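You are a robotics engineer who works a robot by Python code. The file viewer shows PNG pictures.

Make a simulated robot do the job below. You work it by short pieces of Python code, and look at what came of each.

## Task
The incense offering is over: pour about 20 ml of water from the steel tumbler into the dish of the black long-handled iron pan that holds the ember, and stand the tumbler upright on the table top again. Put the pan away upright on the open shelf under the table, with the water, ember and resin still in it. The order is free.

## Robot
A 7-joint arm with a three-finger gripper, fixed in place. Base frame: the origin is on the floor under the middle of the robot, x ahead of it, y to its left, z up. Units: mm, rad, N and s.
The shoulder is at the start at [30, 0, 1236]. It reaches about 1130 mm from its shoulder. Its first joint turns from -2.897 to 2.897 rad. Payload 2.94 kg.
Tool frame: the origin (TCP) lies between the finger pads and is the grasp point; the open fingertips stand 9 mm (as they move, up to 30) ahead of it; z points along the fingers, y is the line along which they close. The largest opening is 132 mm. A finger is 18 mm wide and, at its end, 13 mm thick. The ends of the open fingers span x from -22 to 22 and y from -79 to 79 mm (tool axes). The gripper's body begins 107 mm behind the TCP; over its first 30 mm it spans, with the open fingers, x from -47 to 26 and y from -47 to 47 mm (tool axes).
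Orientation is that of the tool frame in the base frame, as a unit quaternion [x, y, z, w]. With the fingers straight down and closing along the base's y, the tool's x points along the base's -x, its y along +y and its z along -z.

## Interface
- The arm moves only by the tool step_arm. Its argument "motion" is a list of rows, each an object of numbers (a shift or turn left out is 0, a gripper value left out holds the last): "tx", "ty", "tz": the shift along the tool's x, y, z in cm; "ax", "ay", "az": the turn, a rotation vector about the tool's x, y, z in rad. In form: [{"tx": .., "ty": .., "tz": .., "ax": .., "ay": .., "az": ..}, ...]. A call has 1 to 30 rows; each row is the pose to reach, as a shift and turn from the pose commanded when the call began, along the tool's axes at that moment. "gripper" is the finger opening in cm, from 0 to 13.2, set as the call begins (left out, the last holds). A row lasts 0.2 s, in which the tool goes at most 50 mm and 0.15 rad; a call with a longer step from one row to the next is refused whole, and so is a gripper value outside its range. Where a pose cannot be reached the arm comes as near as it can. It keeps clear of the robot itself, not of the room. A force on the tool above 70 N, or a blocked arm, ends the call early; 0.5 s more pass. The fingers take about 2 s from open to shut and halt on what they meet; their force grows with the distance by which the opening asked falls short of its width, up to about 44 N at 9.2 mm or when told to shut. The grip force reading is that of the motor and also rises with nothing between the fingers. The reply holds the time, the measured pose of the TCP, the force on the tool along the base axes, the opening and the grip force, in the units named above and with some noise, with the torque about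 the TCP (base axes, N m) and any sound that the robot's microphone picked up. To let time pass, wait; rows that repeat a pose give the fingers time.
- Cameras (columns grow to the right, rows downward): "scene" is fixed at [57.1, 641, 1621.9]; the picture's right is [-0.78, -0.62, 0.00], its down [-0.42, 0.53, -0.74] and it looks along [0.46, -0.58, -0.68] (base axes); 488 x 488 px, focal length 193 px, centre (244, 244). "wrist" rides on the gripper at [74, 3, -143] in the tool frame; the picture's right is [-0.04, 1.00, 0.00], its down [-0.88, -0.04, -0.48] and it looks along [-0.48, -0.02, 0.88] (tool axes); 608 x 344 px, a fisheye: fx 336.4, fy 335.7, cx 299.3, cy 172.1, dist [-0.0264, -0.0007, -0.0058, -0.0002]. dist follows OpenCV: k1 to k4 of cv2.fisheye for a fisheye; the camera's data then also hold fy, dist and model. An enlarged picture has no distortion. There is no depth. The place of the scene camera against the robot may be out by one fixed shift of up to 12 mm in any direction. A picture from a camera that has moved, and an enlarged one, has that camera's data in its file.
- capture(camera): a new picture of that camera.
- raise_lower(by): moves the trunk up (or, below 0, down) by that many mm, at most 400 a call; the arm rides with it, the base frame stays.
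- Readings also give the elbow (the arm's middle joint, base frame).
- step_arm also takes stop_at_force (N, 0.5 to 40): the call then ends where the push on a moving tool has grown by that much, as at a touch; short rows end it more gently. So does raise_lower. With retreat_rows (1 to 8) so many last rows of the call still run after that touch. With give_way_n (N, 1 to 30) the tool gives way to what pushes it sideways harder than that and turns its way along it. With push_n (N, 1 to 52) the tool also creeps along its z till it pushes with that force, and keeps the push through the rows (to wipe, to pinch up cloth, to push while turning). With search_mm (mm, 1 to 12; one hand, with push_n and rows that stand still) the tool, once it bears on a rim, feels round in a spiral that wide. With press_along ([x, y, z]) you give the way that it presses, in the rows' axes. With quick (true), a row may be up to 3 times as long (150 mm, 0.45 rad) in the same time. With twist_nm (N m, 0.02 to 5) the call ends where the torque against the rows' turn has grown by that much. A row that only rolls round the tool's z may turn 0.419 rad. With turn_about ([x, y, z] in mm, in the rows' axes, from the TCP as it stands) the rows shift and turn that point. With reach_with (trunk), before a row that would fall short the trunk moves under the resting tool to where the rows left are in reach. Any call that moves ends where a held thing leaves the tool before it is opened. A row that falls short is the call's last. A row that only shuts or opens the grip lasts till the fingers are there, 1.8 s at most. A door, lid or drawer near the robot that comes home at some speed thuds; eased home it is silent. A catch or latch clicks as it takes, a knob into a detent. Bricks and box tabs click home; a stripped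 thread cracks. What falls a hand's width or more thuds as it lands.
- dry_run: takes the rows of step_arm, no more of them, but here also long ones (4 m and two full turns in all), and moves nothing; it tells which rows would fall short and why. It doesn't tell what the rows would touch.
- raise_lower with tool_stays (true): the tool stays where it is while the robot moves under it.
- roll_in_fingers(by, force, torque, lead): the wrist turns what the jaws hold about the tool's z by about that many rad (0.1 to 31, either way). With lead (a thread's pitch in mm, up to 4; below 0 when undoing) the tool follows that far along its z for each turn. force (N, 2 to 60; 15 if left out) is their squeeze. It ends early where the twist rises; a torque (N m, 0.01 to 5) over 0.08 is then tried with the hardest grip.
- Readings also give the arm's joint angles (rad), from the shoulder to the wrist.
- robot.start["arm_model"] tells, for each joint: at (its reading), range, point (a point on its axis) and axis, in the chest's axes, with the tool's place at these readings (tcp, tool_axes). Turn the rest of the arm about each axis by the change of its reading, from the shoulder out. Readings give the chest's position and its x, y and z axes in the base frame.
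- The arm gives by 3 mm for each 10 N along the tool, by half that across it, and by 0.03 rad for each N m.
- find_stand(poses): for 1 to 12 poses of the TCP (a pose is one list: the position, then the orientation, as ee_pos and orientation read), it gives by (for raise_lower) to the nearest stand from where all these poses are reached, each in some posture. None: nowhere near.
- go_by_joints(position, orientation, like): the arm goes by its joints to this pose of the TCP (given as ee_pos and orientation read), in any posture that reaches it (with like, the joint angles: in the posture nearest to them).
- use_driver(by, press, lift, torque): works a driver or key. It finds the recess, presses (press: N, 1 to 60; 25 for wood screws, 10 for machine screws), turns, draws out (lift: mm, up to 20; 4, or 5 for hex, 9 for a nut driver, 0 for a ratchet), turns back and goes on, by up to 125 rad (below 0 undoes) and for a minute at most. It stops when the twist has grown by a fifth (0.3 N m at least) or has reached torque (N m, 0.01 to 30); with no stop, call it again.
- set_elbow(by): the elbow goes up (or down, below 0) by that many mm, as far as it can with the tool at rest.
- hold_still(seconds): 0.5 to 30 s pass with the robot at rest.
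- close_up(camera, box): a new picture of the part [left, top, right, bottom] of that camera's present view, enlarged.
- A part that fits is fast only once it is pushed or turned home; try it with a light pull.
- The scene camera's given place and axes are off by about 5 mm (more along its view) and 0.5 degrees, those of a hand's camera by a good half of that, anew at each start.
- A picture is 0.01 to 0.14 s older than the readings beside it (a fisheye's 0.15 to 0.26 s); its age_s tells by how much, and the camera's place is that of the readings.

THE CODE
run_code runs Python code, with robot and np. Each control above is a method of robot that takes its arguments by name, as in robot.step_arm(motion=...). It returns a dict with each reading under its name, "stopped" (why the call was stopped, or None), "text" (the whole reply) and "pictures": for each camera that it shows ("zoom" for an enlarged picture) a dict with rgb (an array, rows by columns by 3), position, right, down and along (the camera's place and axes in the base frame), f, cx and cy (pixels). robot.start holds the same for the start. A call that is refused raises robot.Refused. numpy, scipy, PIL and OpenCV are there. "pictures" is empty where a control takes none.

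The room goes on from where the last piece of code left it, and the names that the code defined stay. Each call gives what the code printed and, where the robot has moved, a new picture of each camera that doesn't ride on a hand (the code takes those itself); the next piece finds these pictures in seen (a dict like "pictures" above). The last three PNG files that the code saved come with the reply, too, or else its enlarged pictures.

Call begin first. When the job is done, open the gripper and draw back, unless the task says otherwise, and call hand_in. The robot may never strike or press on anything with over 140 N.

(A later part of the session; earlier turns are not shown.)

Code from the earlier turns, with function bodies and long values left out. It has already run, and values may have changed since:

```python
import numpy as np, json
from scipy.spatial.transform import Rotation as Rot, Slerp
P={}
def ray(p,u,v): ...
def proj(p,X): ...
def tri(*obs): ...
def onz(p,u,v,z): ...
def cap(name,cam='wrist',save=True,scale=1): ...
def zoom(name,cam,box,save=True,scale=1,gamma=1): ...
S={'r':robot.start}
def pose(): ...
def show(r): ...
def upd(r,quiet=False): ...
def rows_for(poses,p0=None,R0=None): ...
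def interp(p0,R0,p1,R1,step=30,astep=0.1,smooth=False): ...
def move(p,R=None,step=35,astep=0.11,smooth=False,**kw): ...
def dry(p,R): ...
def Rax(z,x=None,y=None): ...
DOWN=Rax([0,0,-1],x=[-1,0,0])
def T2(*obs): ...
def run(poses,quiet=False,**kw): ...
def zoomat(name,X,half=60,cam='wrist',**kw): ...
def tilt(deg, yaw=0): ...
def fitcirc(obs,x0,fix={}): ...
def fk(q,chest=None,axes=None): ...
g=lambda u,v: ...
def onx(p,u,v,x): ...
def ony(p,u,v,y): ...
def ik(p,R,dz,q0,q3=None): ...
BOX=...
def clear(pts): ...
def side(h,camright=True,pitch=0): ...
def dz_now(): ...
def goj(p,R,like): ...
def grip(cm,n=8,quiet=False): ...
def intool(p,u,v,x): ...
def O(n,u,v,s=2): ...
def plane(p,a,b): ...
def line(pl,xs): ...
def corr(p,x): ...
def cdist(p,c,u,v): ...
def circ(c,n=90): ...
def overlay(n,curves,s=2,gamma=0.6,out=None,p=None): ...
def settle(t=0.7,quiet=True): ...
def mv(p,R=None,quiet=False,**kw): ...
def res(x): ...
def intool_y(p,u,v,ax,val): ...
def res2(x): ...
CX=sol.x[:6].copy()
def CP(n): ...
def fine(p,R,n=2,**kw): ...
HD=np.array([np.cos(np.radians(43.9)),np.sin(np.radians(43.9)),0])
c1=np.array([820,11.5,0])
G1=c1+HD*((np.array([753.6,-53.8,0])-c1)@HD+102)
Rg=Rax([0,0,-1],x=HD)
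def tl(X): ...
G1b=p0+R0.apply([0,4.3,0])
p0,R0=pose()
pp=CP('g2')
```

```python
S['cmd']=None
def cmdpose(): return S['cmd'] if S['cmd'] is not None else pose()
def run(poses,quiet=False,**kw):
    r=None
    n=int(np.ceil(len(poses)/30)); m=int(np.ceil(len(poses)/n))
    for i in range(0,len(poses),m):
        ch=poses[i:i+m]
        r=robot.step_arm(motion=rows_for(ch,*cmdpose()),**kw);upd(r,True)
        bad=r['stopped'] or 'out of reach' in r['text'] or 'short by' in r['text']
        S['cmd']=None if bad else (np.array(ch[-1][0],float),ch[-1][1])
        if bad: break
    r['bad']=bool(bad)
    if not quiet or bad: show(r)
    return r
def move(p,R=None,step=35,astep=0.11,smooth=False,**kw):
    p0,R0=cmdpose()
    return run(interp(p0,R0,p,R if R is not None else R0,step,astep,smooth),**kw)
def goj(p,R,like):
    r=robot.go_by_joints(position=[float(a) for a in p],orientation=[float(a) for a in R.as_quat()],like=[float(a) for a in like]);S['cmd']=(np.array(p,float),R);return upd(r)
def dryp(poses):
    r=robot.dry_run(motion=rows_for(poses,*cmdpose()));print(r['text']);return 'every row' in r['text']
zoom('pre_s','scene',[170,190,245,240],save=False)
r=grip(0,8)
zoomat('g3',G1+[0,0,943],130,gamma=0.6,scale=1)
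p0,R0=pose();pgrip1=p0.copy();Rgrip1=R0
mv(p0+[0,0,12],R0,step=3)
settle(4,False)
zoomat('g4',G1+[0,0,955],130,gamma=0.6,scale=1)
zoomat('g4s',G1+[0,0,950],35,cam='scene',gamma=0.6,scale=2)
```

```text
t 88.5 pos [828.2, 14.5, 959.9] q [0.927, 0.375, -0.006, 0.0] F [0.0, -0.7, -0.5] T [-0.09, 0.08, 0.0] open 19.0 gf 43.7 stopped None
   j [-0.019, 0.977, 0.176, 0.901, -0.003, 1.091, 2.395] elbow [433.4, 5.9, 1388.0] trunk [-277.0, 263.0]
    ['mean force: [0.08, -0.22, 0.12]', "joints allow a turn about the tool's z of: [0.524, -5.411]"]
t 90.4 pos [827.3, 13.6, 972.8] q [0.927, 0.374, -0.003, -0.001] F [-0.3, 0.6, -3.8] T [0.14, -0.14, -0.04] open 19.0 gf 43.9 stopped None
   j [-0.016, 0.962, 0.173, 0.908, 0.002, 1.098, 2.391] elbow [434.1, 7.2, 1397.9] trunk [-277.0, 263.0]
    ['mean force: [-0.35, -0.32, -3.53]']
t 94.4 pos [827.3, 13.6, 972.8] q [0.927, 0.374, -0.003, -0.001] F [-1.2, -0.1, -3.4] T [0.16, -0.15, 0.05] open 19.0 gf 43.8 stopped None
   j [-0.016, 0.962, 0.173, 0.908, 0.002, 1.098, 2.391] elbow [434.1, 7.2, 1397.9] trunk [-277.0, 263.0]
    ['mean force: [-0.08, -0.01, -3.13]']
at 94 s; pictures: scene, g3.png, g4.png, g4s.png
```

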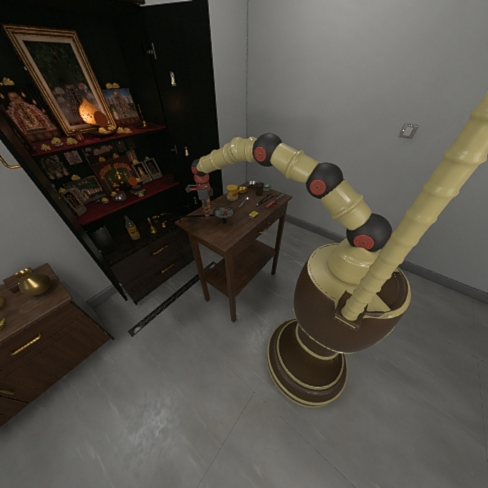

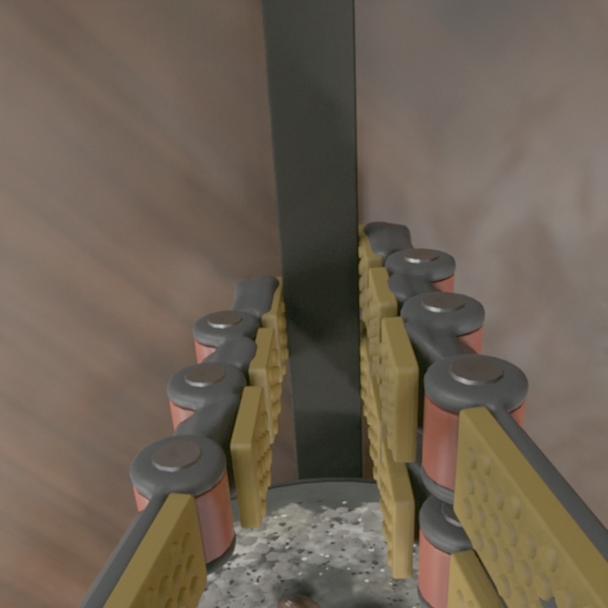

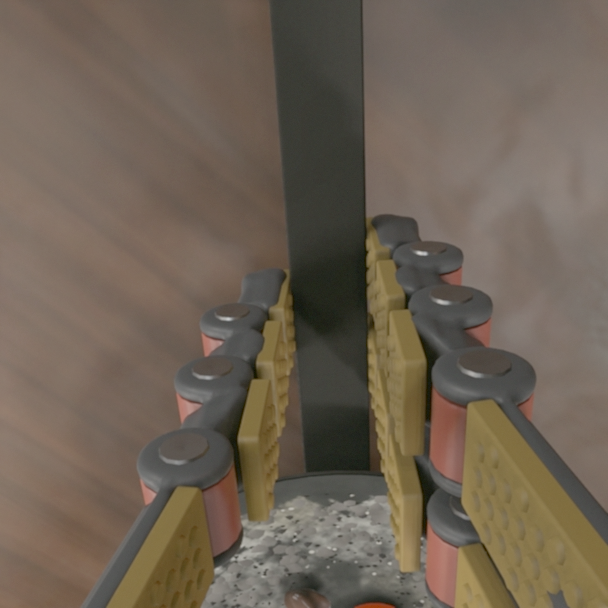

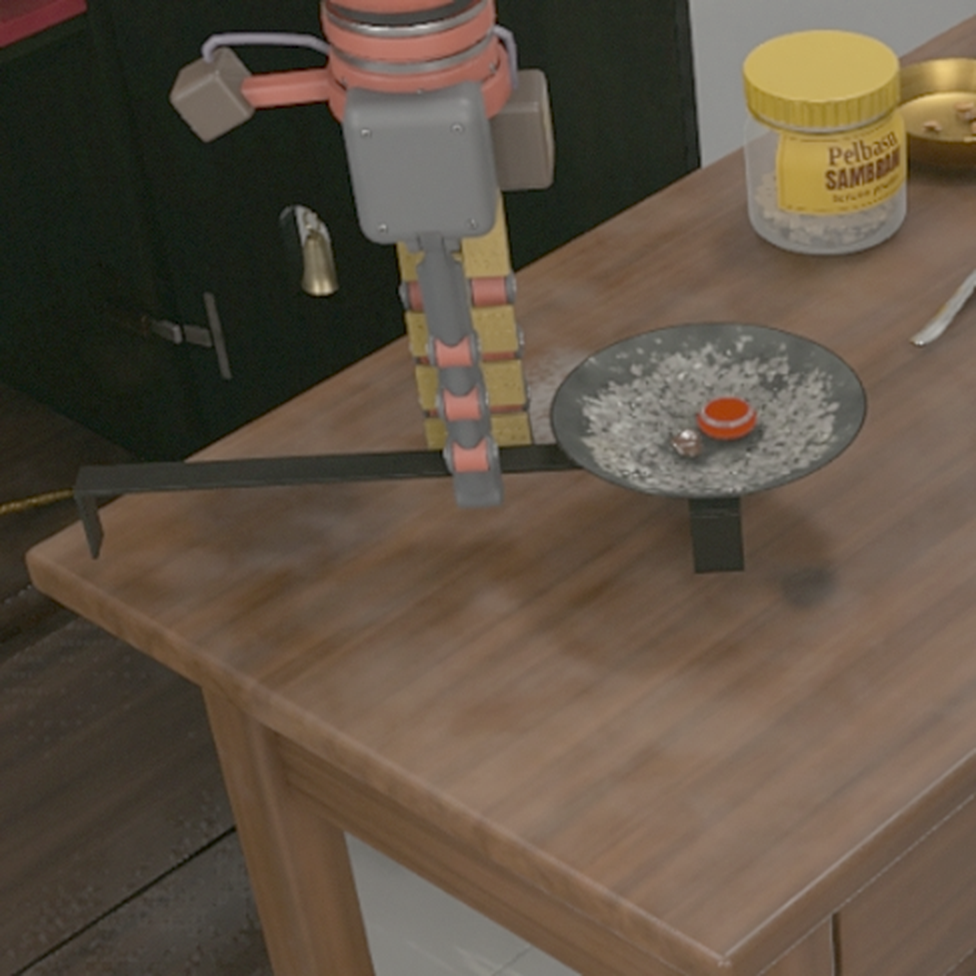

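```python
def top(pitch,yaw): return tilt(pitch,yaw)*Rot.from_euler('z',np.pi)   # camera on the upper side
def hd(a): return np.array([np.cos(np.radians(a)),np.sin(np.radians(a)),0])
def chain(poses,dz,q0,q3=0.4,pr=True):
    q=np.array(q0,float);out=[]
    for nm,p,R in poses:
        q,e,pts=ik(np.array(p,float),R,dz,q,q3);out.append(q)
        if pr: print('  ',nm,round(e,1),np.round(q,2),clear(pts),'wrist',pts[5].round())
    return out
D=np.array([815,40,0.])
for hp in (20,75):
  for dz in (0,-150,-300):
    print('pour',hp,dz)
    ps=[('pick',[779,-462,952],top(68,5)),('up',[779,-462,1050],top(68,5)),('over',D-hd(hp)*80+[0,0,1030],top(68,hp))]
    for t in (50,35,20,8): ps.append((str(t),D-hd(hp)*65+[0,0,1000],top(t,hp)))
    chain(ps,dz,[.7,.6,.4,1.3,2.3,.8,.5])
print('carry')
ps=[('pick',D-hd(45)*110+[0,0,950],top(62,45)),('back',[450,-300,1010],top(62,45)),('out',[380,-380,1010],top(62,35)),('mid',[380,-380,700],top(62,35)),('low',[380,-380,440],top(62,35)),('in1',[600,-320,440],top(62,35)),('in',[765,-280,400],top(62,35))]
chain(ps,-300,[.5,.6,.4,1.3,2.3,.8,.5])
```

```text
pour 20 0
   pick 0.0 [0.77 0.99 0.4  1.1  1.93 0.84 0.65] (62, 'top', 5) wrist [ 531. -484. 1052.]
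   up 0.0 [0.77 0.82 0.4  1.18 1.85 0.81 0.78] (160, 'top', 5) wrist [ 531. -484. 1150.]
   over 0.0 [0.15 0.57 0.4  1.89 2.56 0.95 0.16] (140, 'top', 5) wrist [ 506.  -72. 1130.]
   50 0.0 [0.1  0.54 0.4  1.76 2.38 0.5  0.39] (163, 'top', 5) wrist [ 561.  -53. 1172.]
   35 0.0 [0.06 0.51 0.4  1.63 1.43 0.23 1.37] (198, 'top', 5) wrist [ 610.  -35. 1220.]
   20 0.0 [0.02 0.55 0.4  1.43 0.29 0.45 2.53] (222, 'top', 5) wrist [ 668.  -14. 1252.]
   8 0.0 [-0.01  0.63  0.4   1.23  0.07  0.75  2.75] (232, 'top', 5) wrist [ 719.    5. 1265.]
pour 20 -150
   pick 0.0 [0.77 0.74 0.4  1.2  1.79 0.8  0.86] (62, 'top', 5) wrist [ 531. -484. 1052.]
   up 0.0 [0.77 0.6  0.4  1.19 1.64 0.78 1.06] (160, 'top', 5) wrist [ 531. -484. 1150.]
   over 0.0 [0.15 0.25 0.4  1.92 2.4  0.72 0.4 ] (140, 'top', 5) wrist [ 506.  -72. 1130.]
   50 0.0 [0.1  0.26 0.4  1.75 1.83 0.35 0.99] (163, 'top', 5) wrist [ 561.  -53. 1172.]
   35 0.0 [0.06 0.28 0.4  1.58 0.65 0.39 2.19] (198, 'top', 5) wrist [ 610.  -35. 1220.]
   20 0.0 [0.02 0.36 0.4  1.35 0.19 0.71 2.65] (222, 'top', 5) wrist [ 668.  -14. 1252.]
   8 0.0 [-0.01  0.46  0.4   1.14  0.06  1.01  2.77] (232, 'top', 5) wrist [ 719.    5. 1265.]
pour 20 -300
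   pick 0.0 [0.77 0.54 0.4  1.16 1.55 0.77 1.19] (62, 'top', 5) wrist [ 531. -484. 1052.]
   up 0.0 [0.77 0.46 0.4  1.06 1.37 0.8  1.45] (160, 'top', 5) wrist [ 531. -484. 1150.]
   over 0.0 [0.15 0.01 0.4  1.82 1.99 0.51 0.9 ] (140, 'top', 5) wrist [ 506.  -72. 1130.]
   50 0.0 [0.1  0.07 0.4  1.62 0.99 0.41 1.89] (163, 'top', 5) wrist [ 561.  -52. 1172.]
   35 0.0 [0.06 0.14 0.4  1.4  0.38 0.67 2.5 ] (198, 'top', 5) wrist [ 610.  -35. 1220.]
   20 0.0 [0.02 0.26 0.4  1.14 0.15 1.02 2.72] (222, 'top', 5) wrist [ 668.  -14. 1252.]
   8 0.0 [-0.01  0.39  0.4   0.89  0.05  1.33  2.79] (232, 'top', 5) wrist [ 719.    5. 1265.]
pour 75 0
   pick 0.0 [0.77 0.99 0.4  1.1  1.93 0.84 0.65] (62, 'top', 5) wrist [ 531. -484. 1052.]
   up 0.0 [0.77 0.82 0.4  1.18 1.85 0.81 0.78] (160, 'top', 5) wrist [ 531. -484. 1150.]
   over 0.0 [0.38 0.97 0.4  0.91 1.2  1.41 0.87] (140, 'top', 5) wrist [ 730. -277. 1130.]
   50 0.0 [0.3  0.89 0.4  0.96 0.97 1.18 1.  ] (163, 'top', 5) wrist [ 745. -221. 1172.]
   35 0.0 [0.23 0.82 0.4  0.97 0.72 1.06 1.2 ] (198, 'top', 5) wrist [ 758. -171. 1220.]
   20 0.0 [0.15 0.79 0.4  0.95 0.41 1.   1.46] (222, 'top', 5) wrist [ 775. -111. 1252.]
   8 0.0 [0.08 0.79 0.4  0.9  0.16 1.03 1.67] (232, 'top', 5) wrist [ 789.  -59. 1265.]
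pour 75 -150
   pick 0.0 [0.77 0.74 0.4  1.2  1.79 0.8  0.86] (62, 'top', 5) wrist [ 531. -484. 1052.]
   up 0.0 [0.77 0.6  0.4  1.19 1.64 0.78 1.06] (160, 'top', 5) wrist [ 531. -484. 1150.]
   over 0.0 [0.38 0.76 0.4  0.94 1.18 1.48 1.04] (140, 'top', 5) wrist [ 730. -277. 1130.]
   50 0.0 [0.3  0.7  0.4  0.94 0.92 1.3  1.18] (163, 'top', 5) wrist [ 745. -221. 1172.]
   35 0.0 [0.23 0.65 0.4  0.91 0.65 1.24 1.36] (198, 'top', 5) wrist [ 758. -171. 1220.]
   20 0.0 [0.15 0.64 0.4  0.85 0.37 1.23 1.56] (222, 'top', 5) wrist [ 775. -111. 1252.]
   8 0.0 [0.08 0.66 0.4  0.79 0.14 1.27 1.72] (232, 'top', 5) wrist [ 789.  -59. 1265.]
pour 75 -300
   pick 0.0 [0.77 0.54 0.4  1.16 1.55 0.77 1.19] (62, 'top', 5) wrist [ 531. -484. 1052.]
   up 0.0 [0.77 0.46 0.4  1.06 1.37 0.8  1.45] (160, 'top', 5) wrist [ 531. -484. 1150.]
   over 0.0 [0.38 0.62 0.4  0.81 1.17 1.58 1.28] (140, 'top', 5) wrist [ 730. -277. 1130.]
   50 0.0 [0.3  0.59 0.4  0.77 0.88 1.48 1.4 ] (163, 'top', 5) wrist [ 745. -221. 1172.]
   35 0.0 [0.23 0.59 0.4  0.66 0.61 1.49 1.55] (198, 'top', 5) wrist [ 758. -171. 1220.]
   20 0.0 [0.15 0.61 0.4  0.54 0.35 1.55 1.68] (222, 'top', 5) wrist [ 775. -111. 1252.]
   8 0.0 [0.08 0.67 0.4  0.41 0.14 1.64 1.77] (232, 'top', 5) wrist [ 789.  -59. 1265.]
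carry
   pick 0.0 [0.36 0.27 0.4  1.58 1.4  0.96 1.05] (79, 'top', 5) wrist [ 570. -205. 1076.]
   back 0.0 [1.08 0.1  0.4  1.67 1.01 1.51 0.91] (258, 'top', 5) wrist [ 283. -467. 1136.]
   out 0.0 [1.28 0.12 0.4  1.65 1.   1.54 0.91] (332, 'top', 5) wrist [ 186. -516. 1136.]
   mid 0.0 [1.28 0.64 0.4  1.72 1.1  1.23 0.38] (294, 'top', 5) wrist [ 186. -516.  826.]
   low 0.0 [1.28 1.21 0.4  1.37 1.18 1.14 0.17] (313, 'legB', 5) wrist [ 186. -516.  566.]
   in1 0.0 [0.88 1.25 0.4  1.2  1.49 1.08 0.33] (136, 'legB', 5) wrist [ 406. -456.  566.]
   in 0.0 [0.65 1.48 0.4  0.69 1.53 1.   0.66] (59, 'pull', 3) wrist [ 571. -416.  526.]
at 94 s; pictures: none, as the robot has not moved
```

```python
D=np.array([812,45,0.])
G2=D-hd(45)*101
R2=Rax([0,0,-1],x=-hd(45))
pc,Rc=cmdpose()
mv(pc+[0,0,25],Rc,step=6,quiet=True)
pc,Rc=cmdpose()
N=60;ps=[]
for i in range(N):
    s=(1-np.cos(np.pi*(i+1)/N))/2
    ps.append((pc*(1-s)+np.array([G2[0],G2[1],pc[2]])*s,Rot.from_euler('z',181.1*s,degrees=True)*Rc))
print(dryp(ps[1::2]))
r=run(ps);settle(quiet=False)
zoomat('g5s',[740,-40,950],40,cam='scene',gamma=0.6,scale=2)
zoomat('g5',G2+[0,0,985],130,gamma=0.6,scale=1)
```

```text
would fall short: row 29, 30 (row 29: joint 7 at its end (1 is at the shoulder); short by 1.0 mm and 2.443 rad; another posture of the arm reaches the last pose; with reach_with the robot looks for a place from which the rows are in reach)
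False
t 108.9 pos [740.5, -26.8, 997.1] q [-0.381, 0.924, -0.001, 0.009] F [-0.1, -0.2, -3.2] T [-0.16, 0.12, 0.01] open 18.2 gf 43.8 stopped None
   j [0.04, 0.644, 0.325, 1.244, 0.009, 0.904, -0.827] elbow [374.5, -15.4, 1484.7] trunk [-277.0, 263.0]
    ["joints allow a turn about the tool's z of: [3.84, -2.094]"]
t 109.6 pos [739.8, -26.7, 997.5] q [-0.38, 0.925, -0.001, 0.009] F [0.4, -0.5, -3.3] T [-0.17, 0.13, 0.0] open 18.2 gf 44.0 stopped None
   j [0.042, 0.642, 0.325, 1.246, 0.009, 0.904, -0.827] elbow [373.6, -12.8, 1481.8] trunk [-277.0, 263.0]
    ['mean force: [0.11, -0.23, -3.41]']
at 110 s; pictures: scene, g5s.png, g5.png
```

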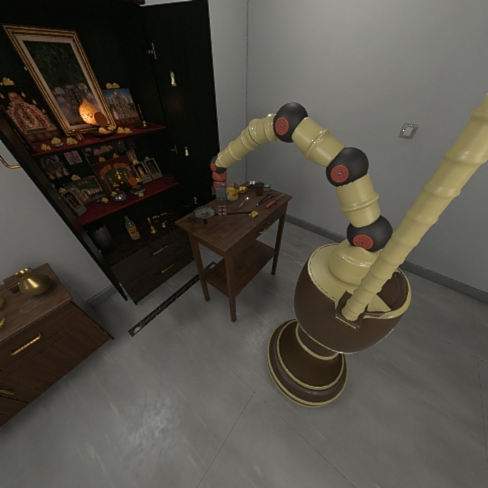

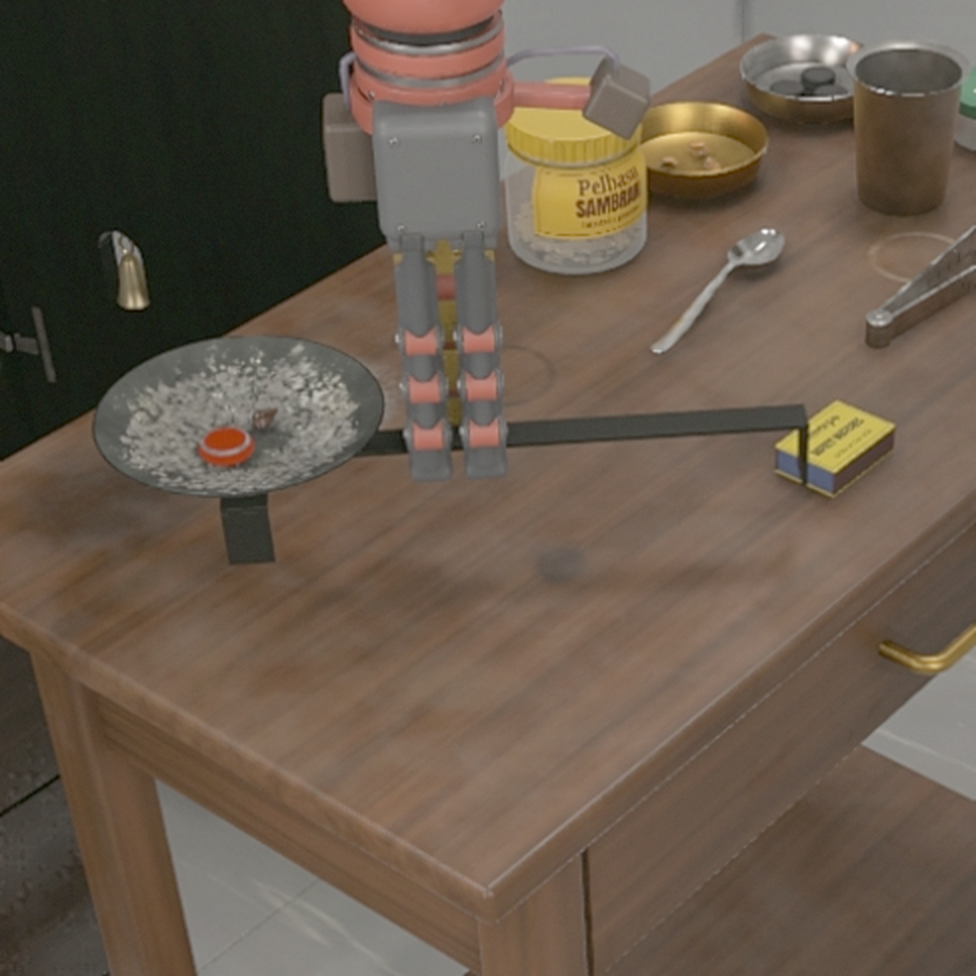

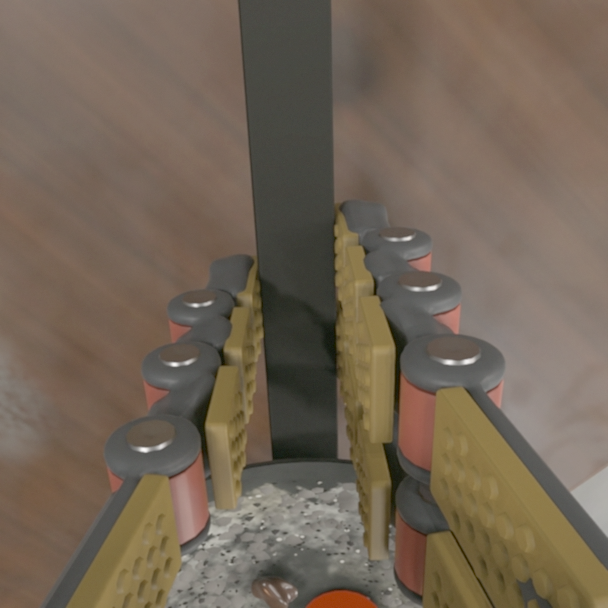

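```python
pc,Rc=cmdpose()
mv([pc[0],pc[1],968],Rc,step=5,stop_at_force=3)
for i in range(10):
    pc,Rc=cmdpose()
    r=move(pc-[0,0,1.5],Rc,quiet=True);r=settle(1.0)
    print(r['ee_pos'],r['torque'],r.get('mean force'),r['opening'])
    if r['mean force'][2]>-0.6: break
zoomat('g6s',[740,-40,950],40,cam='scene',gamma=0.6,scale=2)
```

```text
t 112.5 pos [740.6, -25.7, 968.1] q [-0.38, 0.925, -0.001, 0.009] F [0.0, 0.5, -2.1] T [-0.12, 0.16, -0.02] open 18.2 gf 44.0 stopped None
   j [0.04, 0.674, 0.344, 1.237, 0.009, 0.862, -0.827] elbow [381.4, -13.5, 1471.4] trunk [-277.0, 263.0]
    ['mean force: [0.15, 0.14, -3.39]']
[739.9, -24.6, 966.2] [-0.12, 0.13, -0.02] [-0.05, 0.24, -3.3] 18.2
[741.3, -26.4, 964.2] [-0.16, 0.14, 0.01] [0.0, -0.25, -3.19] 18.2
[740.1, -26.2, 963.2] [-0.16, 0.13, 0.01] [-0.09, -0.07, -3.15] 18.2
[741.2, -25.9, 961.1] [-0.19, 0.19, 0.03] [0.27, 0.07, -3.25] 18.2
[741.6, -26.2, 961.1] [-0.05, 0.06, 0.02] [0.29, 0.07, -2.07] 18.2
[742.1, -26.1, 961.0] [0.16, -0.17, -0.06] [-0.72, -0.14, 1.72] 18.2
at 121 s; pictures: scene, g6s.png
```

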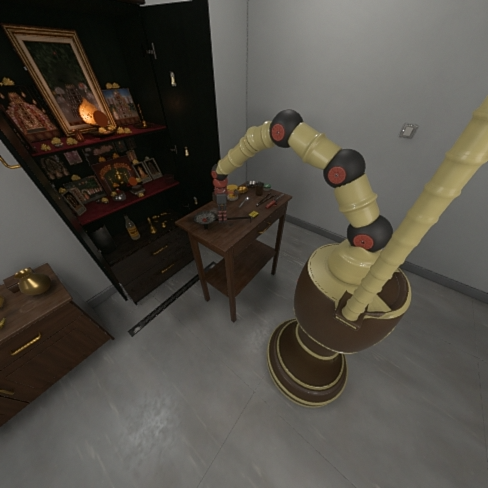

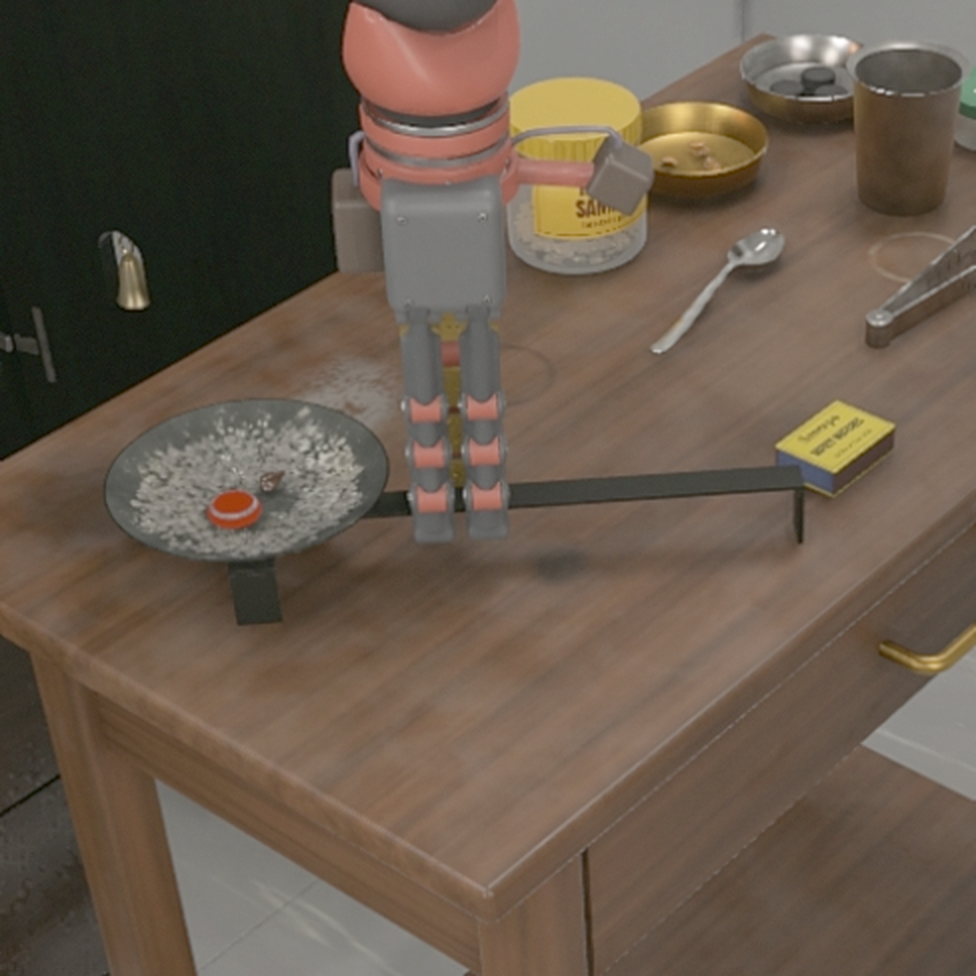

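```python
grip(5.0,6)
pc,Rc=cmdpose()
mv([pc[0],pc[1],1010],Rc,step=12,quiet=True)
mv([750,10,1090],Rc,gripper=13.2)
zoomat('b1',[760,-10,945],170,gamma=0.6,scale=2)
zoomat('b1s',[740,-40,950],40,cam='scene',gamma=0.6,scale=2)
```

```text
t 123.9 pos [741.2, -27.4, 960.7] q [-0.38, 0.925, 0.0, 0.013] F [-0.9, -0.7, 0.1] T [-0.05, -0.06, -0.01] open 49.9 gf 0.2 stopped None
   j [0.044, 0.682, 0.347, 1.236, 0.019, 0.848, -0.836] elbow [381.7, -13.2, 1469.1] trunk [-277.0, 263.0]
    ['mean force: [0.0, -0.01, -0.29]', "joints allow a turn about the tool's z of: [3.84, -2.094]"]
t 128.4 pos [748.9, 8.5, 1092.1] q [-0.384, 0.923, 0.002, 0.01] F [0.5, 0.0, 0.4] T [0.02, 0.03, 0.01] open 131.7 gf 0.1 stopped None
   j [-0.009, 0.593, 0.253, 1.194, 0.012, 1.077, -0.785] elbow [350.1, 1.7, 1517.5] trunk [-277.0, 263.0]
    ['mean force: [-0.14, -0.1, 0.03]']
at 128 s; pictures: scene, b1.png, b1s.png
```

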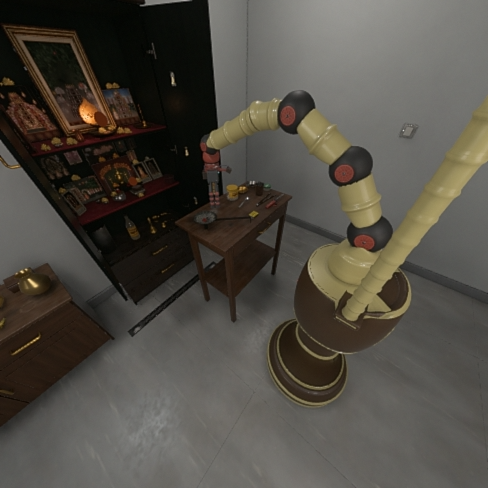

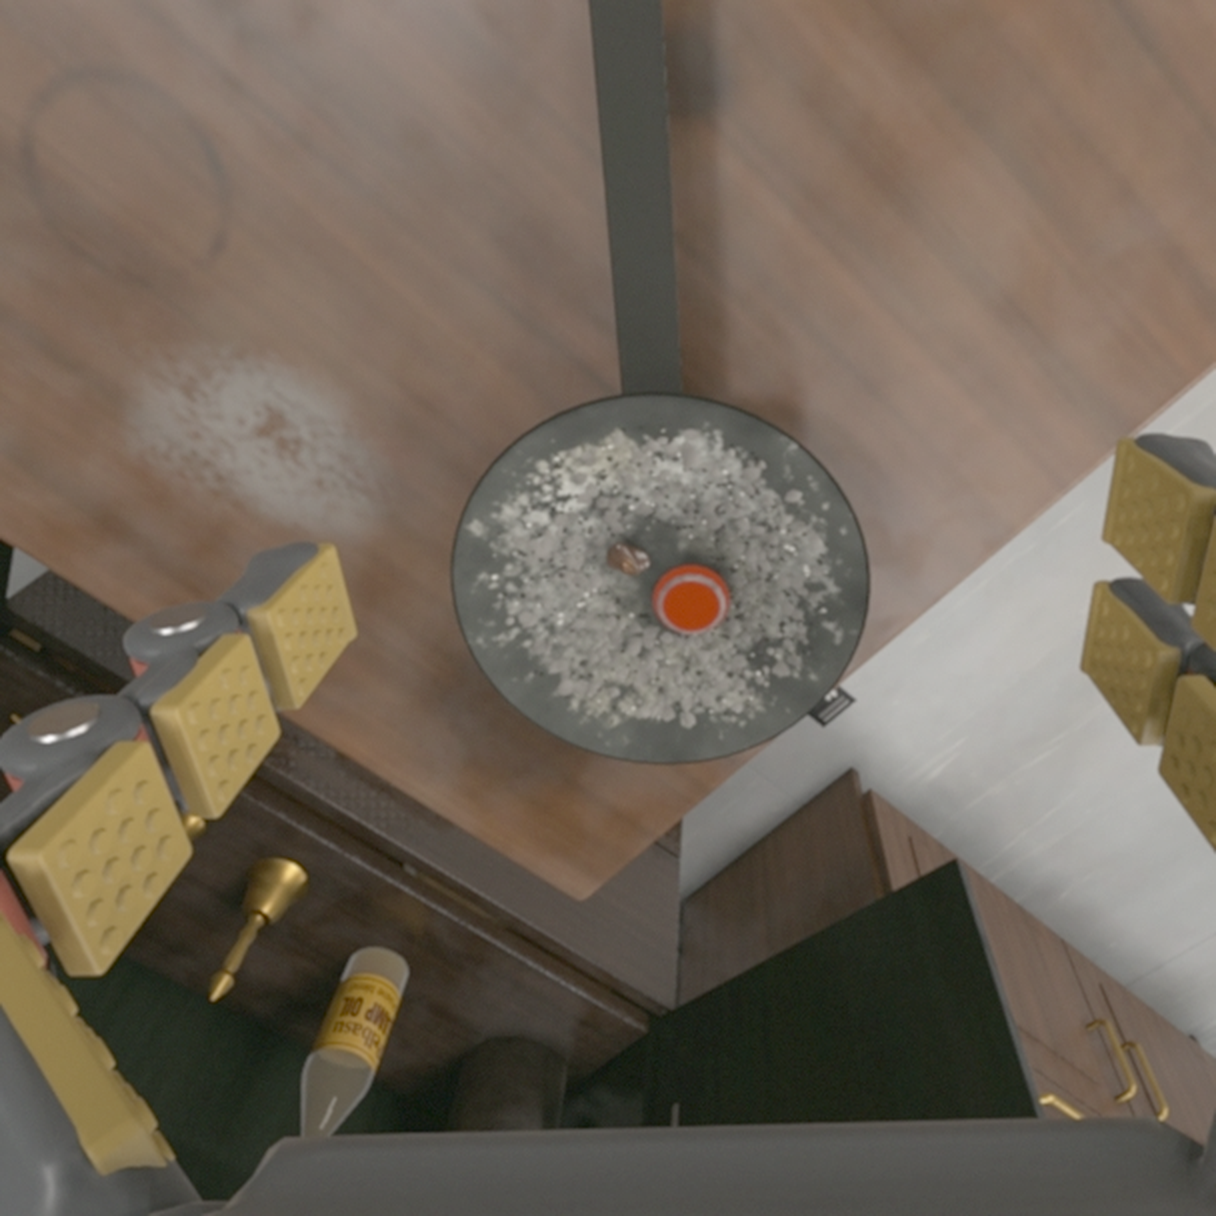

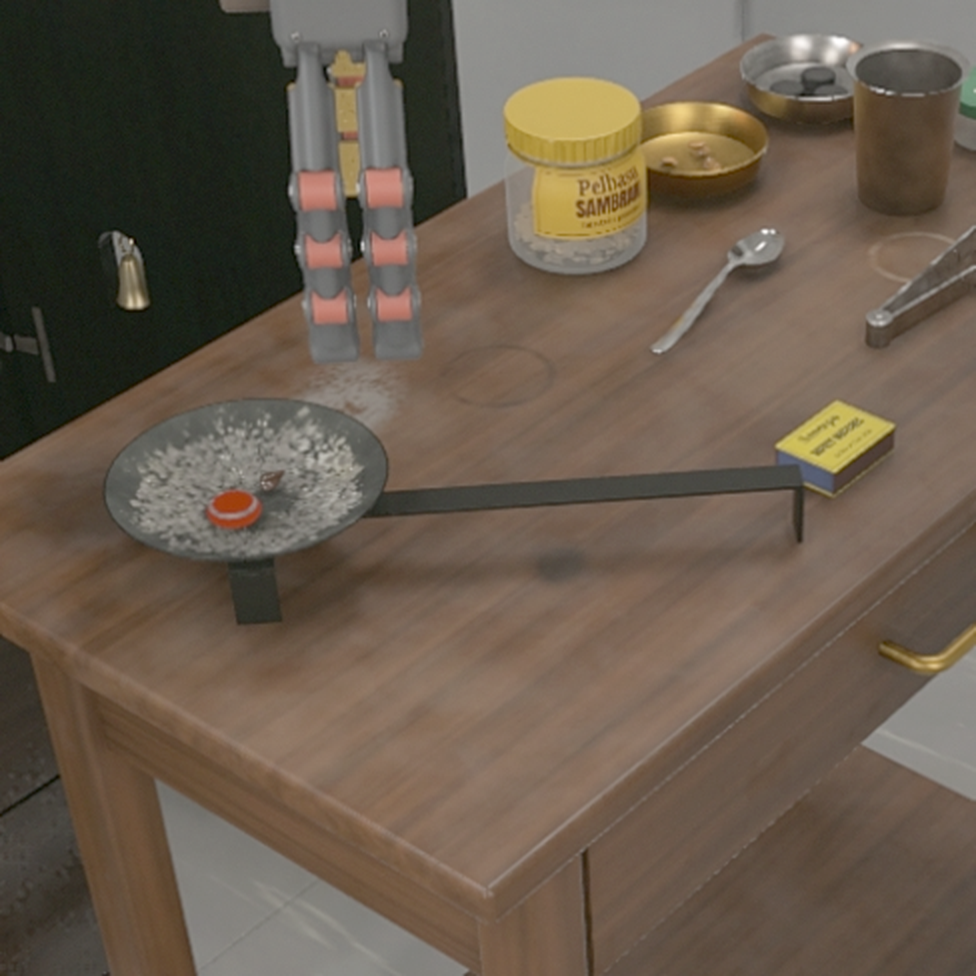

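```python
pp=CP('b1')
pts=[(451,572),(660,392),(870,585),(665,763),(520,440),(810,455),(510,703),(810,712)]
P['b1c']=pp
pan2=fitcirc({'b1c':[g(*a) for a in pts]},[812,45,963.6,66.7],fix={2:963.6});print(pan2)
e=[onz(pp,*g(*a),943.5) for a in [(588,0),(662,0),(622,392),(682,392)]];print(np.array(e));dv=(e[2]+e[3]-e[0]-e[1]);print(np.degrees(np.arctan2(dv[1],dv[0])))
ptsB=[('p',[650,-100,1130],top(30,45))]
q=chain(ptsB,dz_now(),[.3,.5,.3,1.3,.8,.8,1.6])[0]
mv([700,-30,1150],DOWN*Rot.from_euler('z',-np.pi/4),quiet=True,gripper=4.0)
goj([650,-100,1150],top(30,45),q)
r=upd(robot.raise_lower(by=S['r']['trunk travel left (down, up)'][0],tool_stays=True))
```

```text
(array([811.927,  42.727, 963.6  ,  66.954]), array([ 0.3,  0.4,  0.2, -0.3, -0.2, -0.6, -0.2,  0.4]))
[[702.941 -79.436 943.5  ]
 [690.076 -65.56  943.5  ]
 [774.418  -7.634 943.5  ]
 [761.839   5.988 943.5  ]]
45.022121300588466
   p 0.0 [0.35 0.22 0.4  1.63 0.7  0.79 1.52] (338, 'top', 5) wrist [ 555. -195. 1362.]
t 134.5 pos [649.5, -99.8, 1149.9] q [0.892, 0.369, 0.239, -0.101] F [-1.1, 0.1, 0.9] T [-0.02, 0.0, -0.01] open 40.5 gf 0.2 stopped None
   j [0.36, 0.215, 0.337, 1.663, 0.681, 0.817, 1.546] elbow [217.4, -70.2, 1603.9] trunk [-277.0, 263.0]
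t 139.7 pos [648.7, -100.0, 1150.0] q [0.892, 0.37, 0.239, -0.101] F [0.3, 1.1, -0.6] T [-0.01, -0.01, 0.03] open 40.5 gf 0.0 stopped None
   j [0.36, 0.141, 0.175, 1.292, 0.492, 1.328, 1.925] elbow [162.1, -46.8, 1359.2] trunk [0.0, 540.0]
at 140 s; pictures: scene
```

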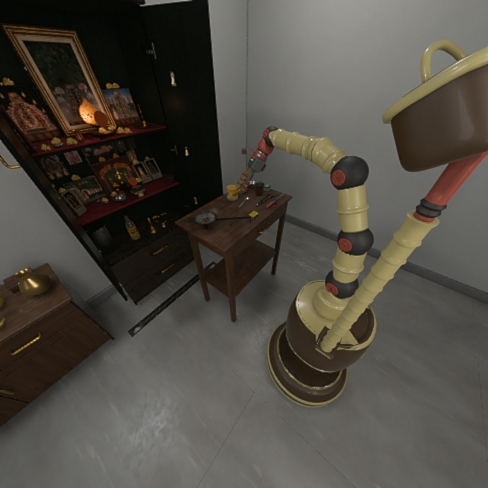

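```python
def state():
    pts,R=fk(S['r']['joint angles']);print('   clear',clear(pts),'wrist',pts[5].round(),'elbow',pts[3].round())
way=[([600,-170,1080],top(62,45)),([380,-380,1010],top(62,35)),([380,-380,640],top(62,35))]
if dryp([(np.array(p,float),R) for p,R in way]):
    for p,R in way:
        r=mv(p,R,quiet=True);state()
        if r['bad']: break
    show(S['r'])
    cap('s1',scale=2,save=False);overlay('s1',[])
    zoom('s1s','scene',[180,190,340,350],scale=2,gamma=0.7)
```

```text
every row is in reach
   clear (232, 'top', 5) wrist [ 427. -335. 1211.] elbow [ 128.  -83. 1351.]
   clear (338, 'top', 5) wrist [ 181. -514. 1138.] elbow [  74. -163. 1332.]
   clear (311, 'apron', 5) wrist [ 183. -515.  769.] elbow [ 130. -342. 1142.]
t 149.4 pos [379.4, -379.3, 640.5] q [0.818, 0.258, 0.491, -0.156] F [-0.9, -0.1, -0.3] T [0.0, 0.0, -0.02] open 40.5 gf 0.1 stopped None
   j [1.278, 0.609, 0.724, 1.456, 1.107, 1.215, 0.353] elbow [134.9, -340.1, 1142.7] trunk [-12.0, 528.0]
    ['mean force: [0.22, 0.1, -0.2]']
at 149 s; pictures: scene, s1_o.png, s1s.png
```

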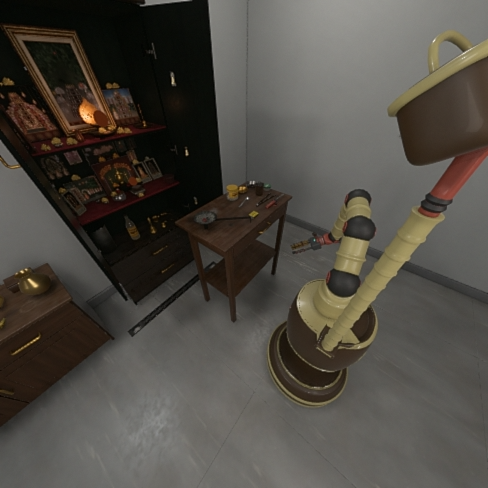

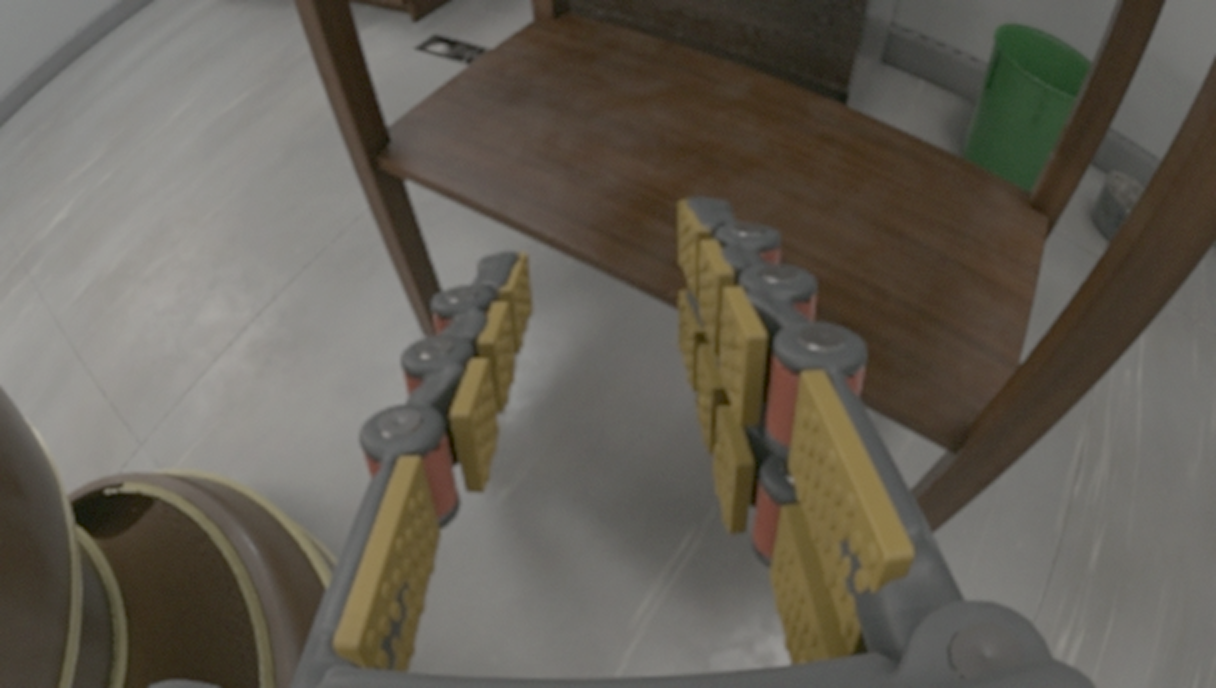

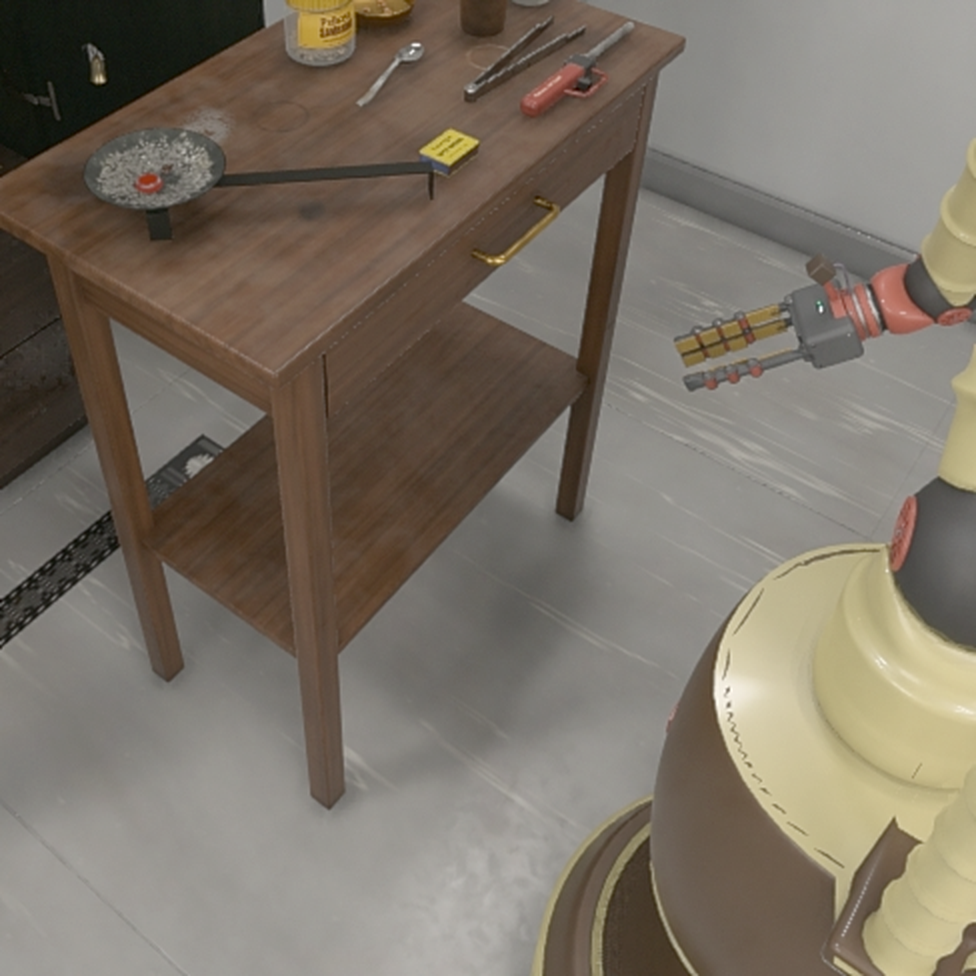

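```python
P['s1c']=CP('s1')
for uv in [(377,158),(533,23),(570,17),(1031,200),(1047,218),(955,447)]:
    print(uv,[onz(P['s1c'],*g(*uv),z).round() for z in (340,370)])
r=mv([380,-380,470],top(62,35),quiet=True);state()
cap('s2',save=False);overlay('s2',[])
r=mv([400,-380,600],top(100,20),quiet=True);state();show(S['r'])
cap('s3',save=False);overlay('s3',[])
```

```text
(377, 158) [array([611.,  66., 340.]), array([590.,  31., 370.])]
(533, 23) [array([913.,  90., 340.]), array([871.,  54., 370.])]
(570, 17) [array([950.,  57., 340.]), array([905.,  23., 370.])]
(1031, 200) [array([ 944., -551.,  340.]), array([ 900., -543.,  370.])]
(1047, 218) [array([ 928., -574.,  340.]), array([ 885., -564.,  370.])]
(955, 447) [array([ 604., -540.,  340.]), array([ 584., -532.,  370.])]
   clear (314, 'legB', 5) wrist [ 185. -514.  598.] elbow [ 145. -386.  991.]
   clear (342, 'legB', 5) wrist [ 150. -469.  555.] elbow [ 128. -388.  961.]
t 154.6 pos [400.9, -380.7, 599.3] q [0.634, 0.113, 0.753, -0.133] F [0.7, -0.6, 0.7] T [0.01, 0.01, 0.0] open 40.4 gf 0.0 stopped None
   j [1.319, 1.047, 0.782, 1.206, 1.492, 1.752, 0.101] elbow [131.9, -389.4, 961.4] trunk [-12.0, 528.0]
    ['mean force: [-0.07, 0.08, 0.18]']
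at 155 s; pictures: scene, s2_o.png, s3_o.png
```

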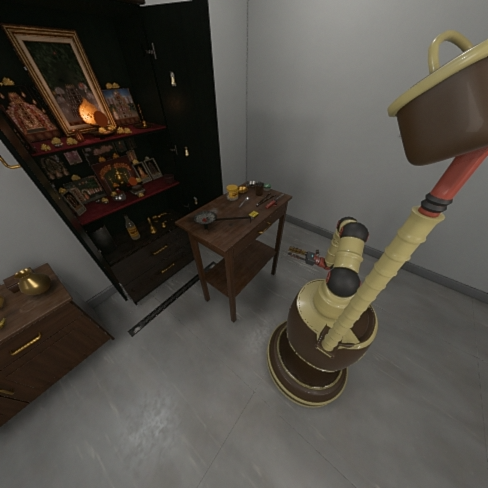

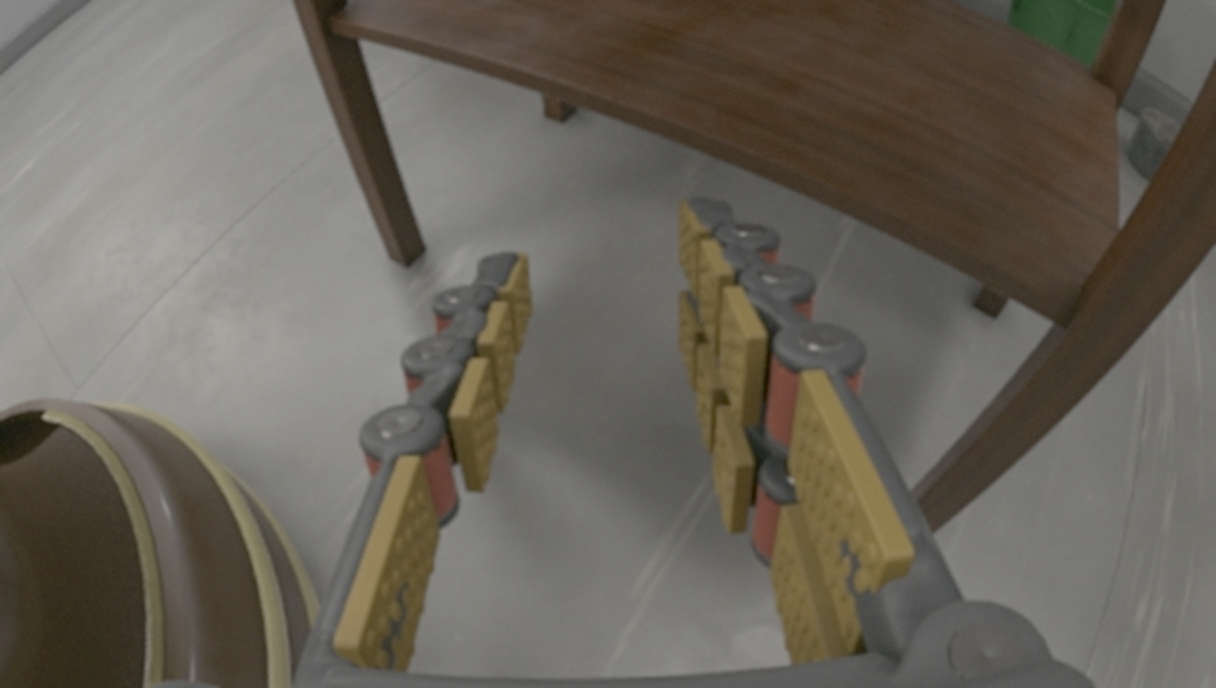

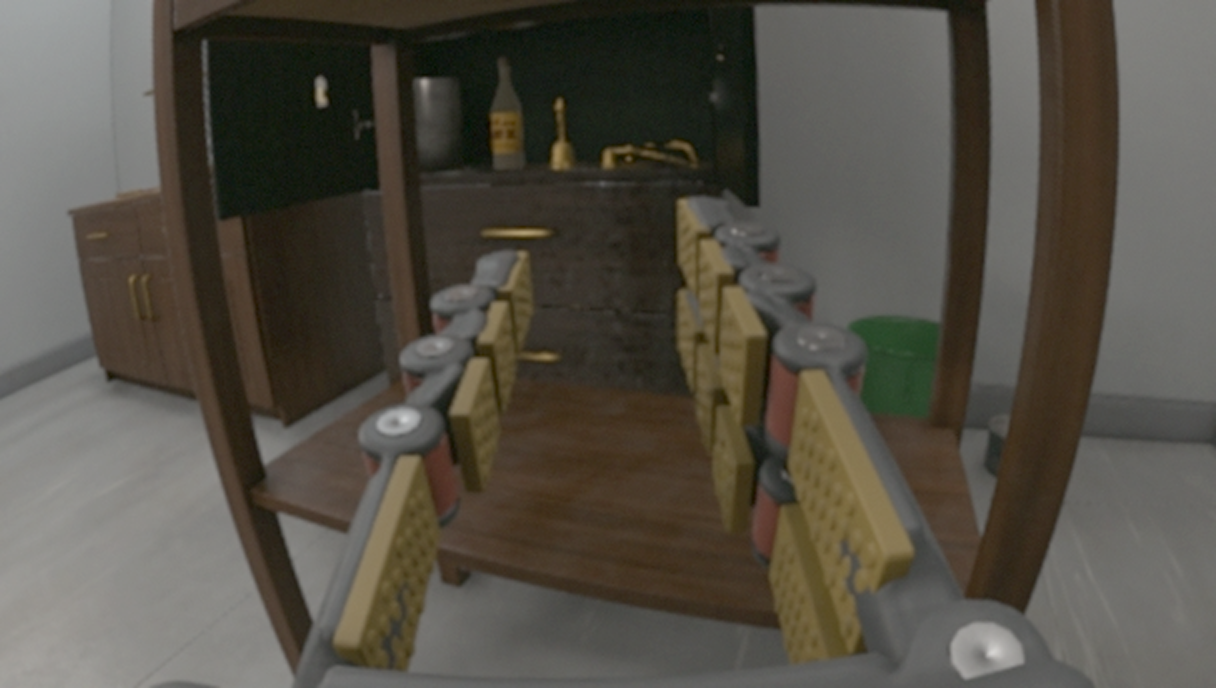

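```python
for n in ('s2','s3'): P[n+'c']=CP(n)
print(tri(O('s1c',377,158),O('s2c',331,21),O('s3c',250,492)))
print(tri(O('s1c',1047,218),O('s2c',1118,97),O('s3c',955,432)))
print(tri(O('s1c',1031,200),O('s2c',1091,71),O('s3c',928,419)))
print('drawer bottom',onx(P['s3c'],*g(176,30),600),onx(P['s3c'],*g(232,0),600),onx(P['s3c'],*g(600,15),940))
BOX['shelf']=([604,-578,322],[950,92,343])
r=mv([380,-380,470],top(62,35),quiet=True)
for p in ([600,-320,450],[700,-295,440],[765,-280,430]):
    r=mv(p,top(62,35),quiet=True,step=20);print(r['ee_pos'],r['contact_force'],r['joint angles']);state()
    pts,_=fk(r['joint angles'])
    if r['bad'] or clear(pts)[0]<30: break
cap('s4',save=False);overlay('s4',[])
zoom('s4s','scene',[200,190,320,310],scale=2,gamma=0.7)
```

```text
(array([610.184,  65.216, 341.563]), array([0.797, 2.371, 3.063]))
(array([ 922.487, -576.808,  343.098]), array([3.774, 2.538, 1.363]))
(array([ 926.134, -546.357,  352.542]), array([1.564, 1.362, 1.027]))
drawer bottom [600.     58.444 772.738] [600.    -20.769 777.003] [ 940.    -191.475  770.867]
[601.0, -321.0, 450.6] [0.0, 0.4, 0.0] [0.881, 1.131, 0.653, 1.018, 1.471, 1.089, 0.38]
   clear (139, 'legB', 5) wrist [ 404. -454.  579.] elbow [ 291. -319.  954.]
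[700.7, -294.4, 440.3] [0.3, -0.6, 0.1] [0.737, 1.258, 0.553, 0.874, 1.541, 1.04, 0.517]
   clear (91, 'pull', 4) wrist [ 503. -429.  569.] elbow [ 341. -283.  922.]
[766.3, -281.9, 431.0] [0.2, 0.4, 0.3] [0.656, 1.395, 0.443, 0.738, 1.543, 1.005, 0.644]
   clear (49, 'pull', 4) wrist [ 570. -415.  560.] elbow [ 367. -259.  887.]
at 165 s; pictures: scene, s4_o.png, s4s.png
```

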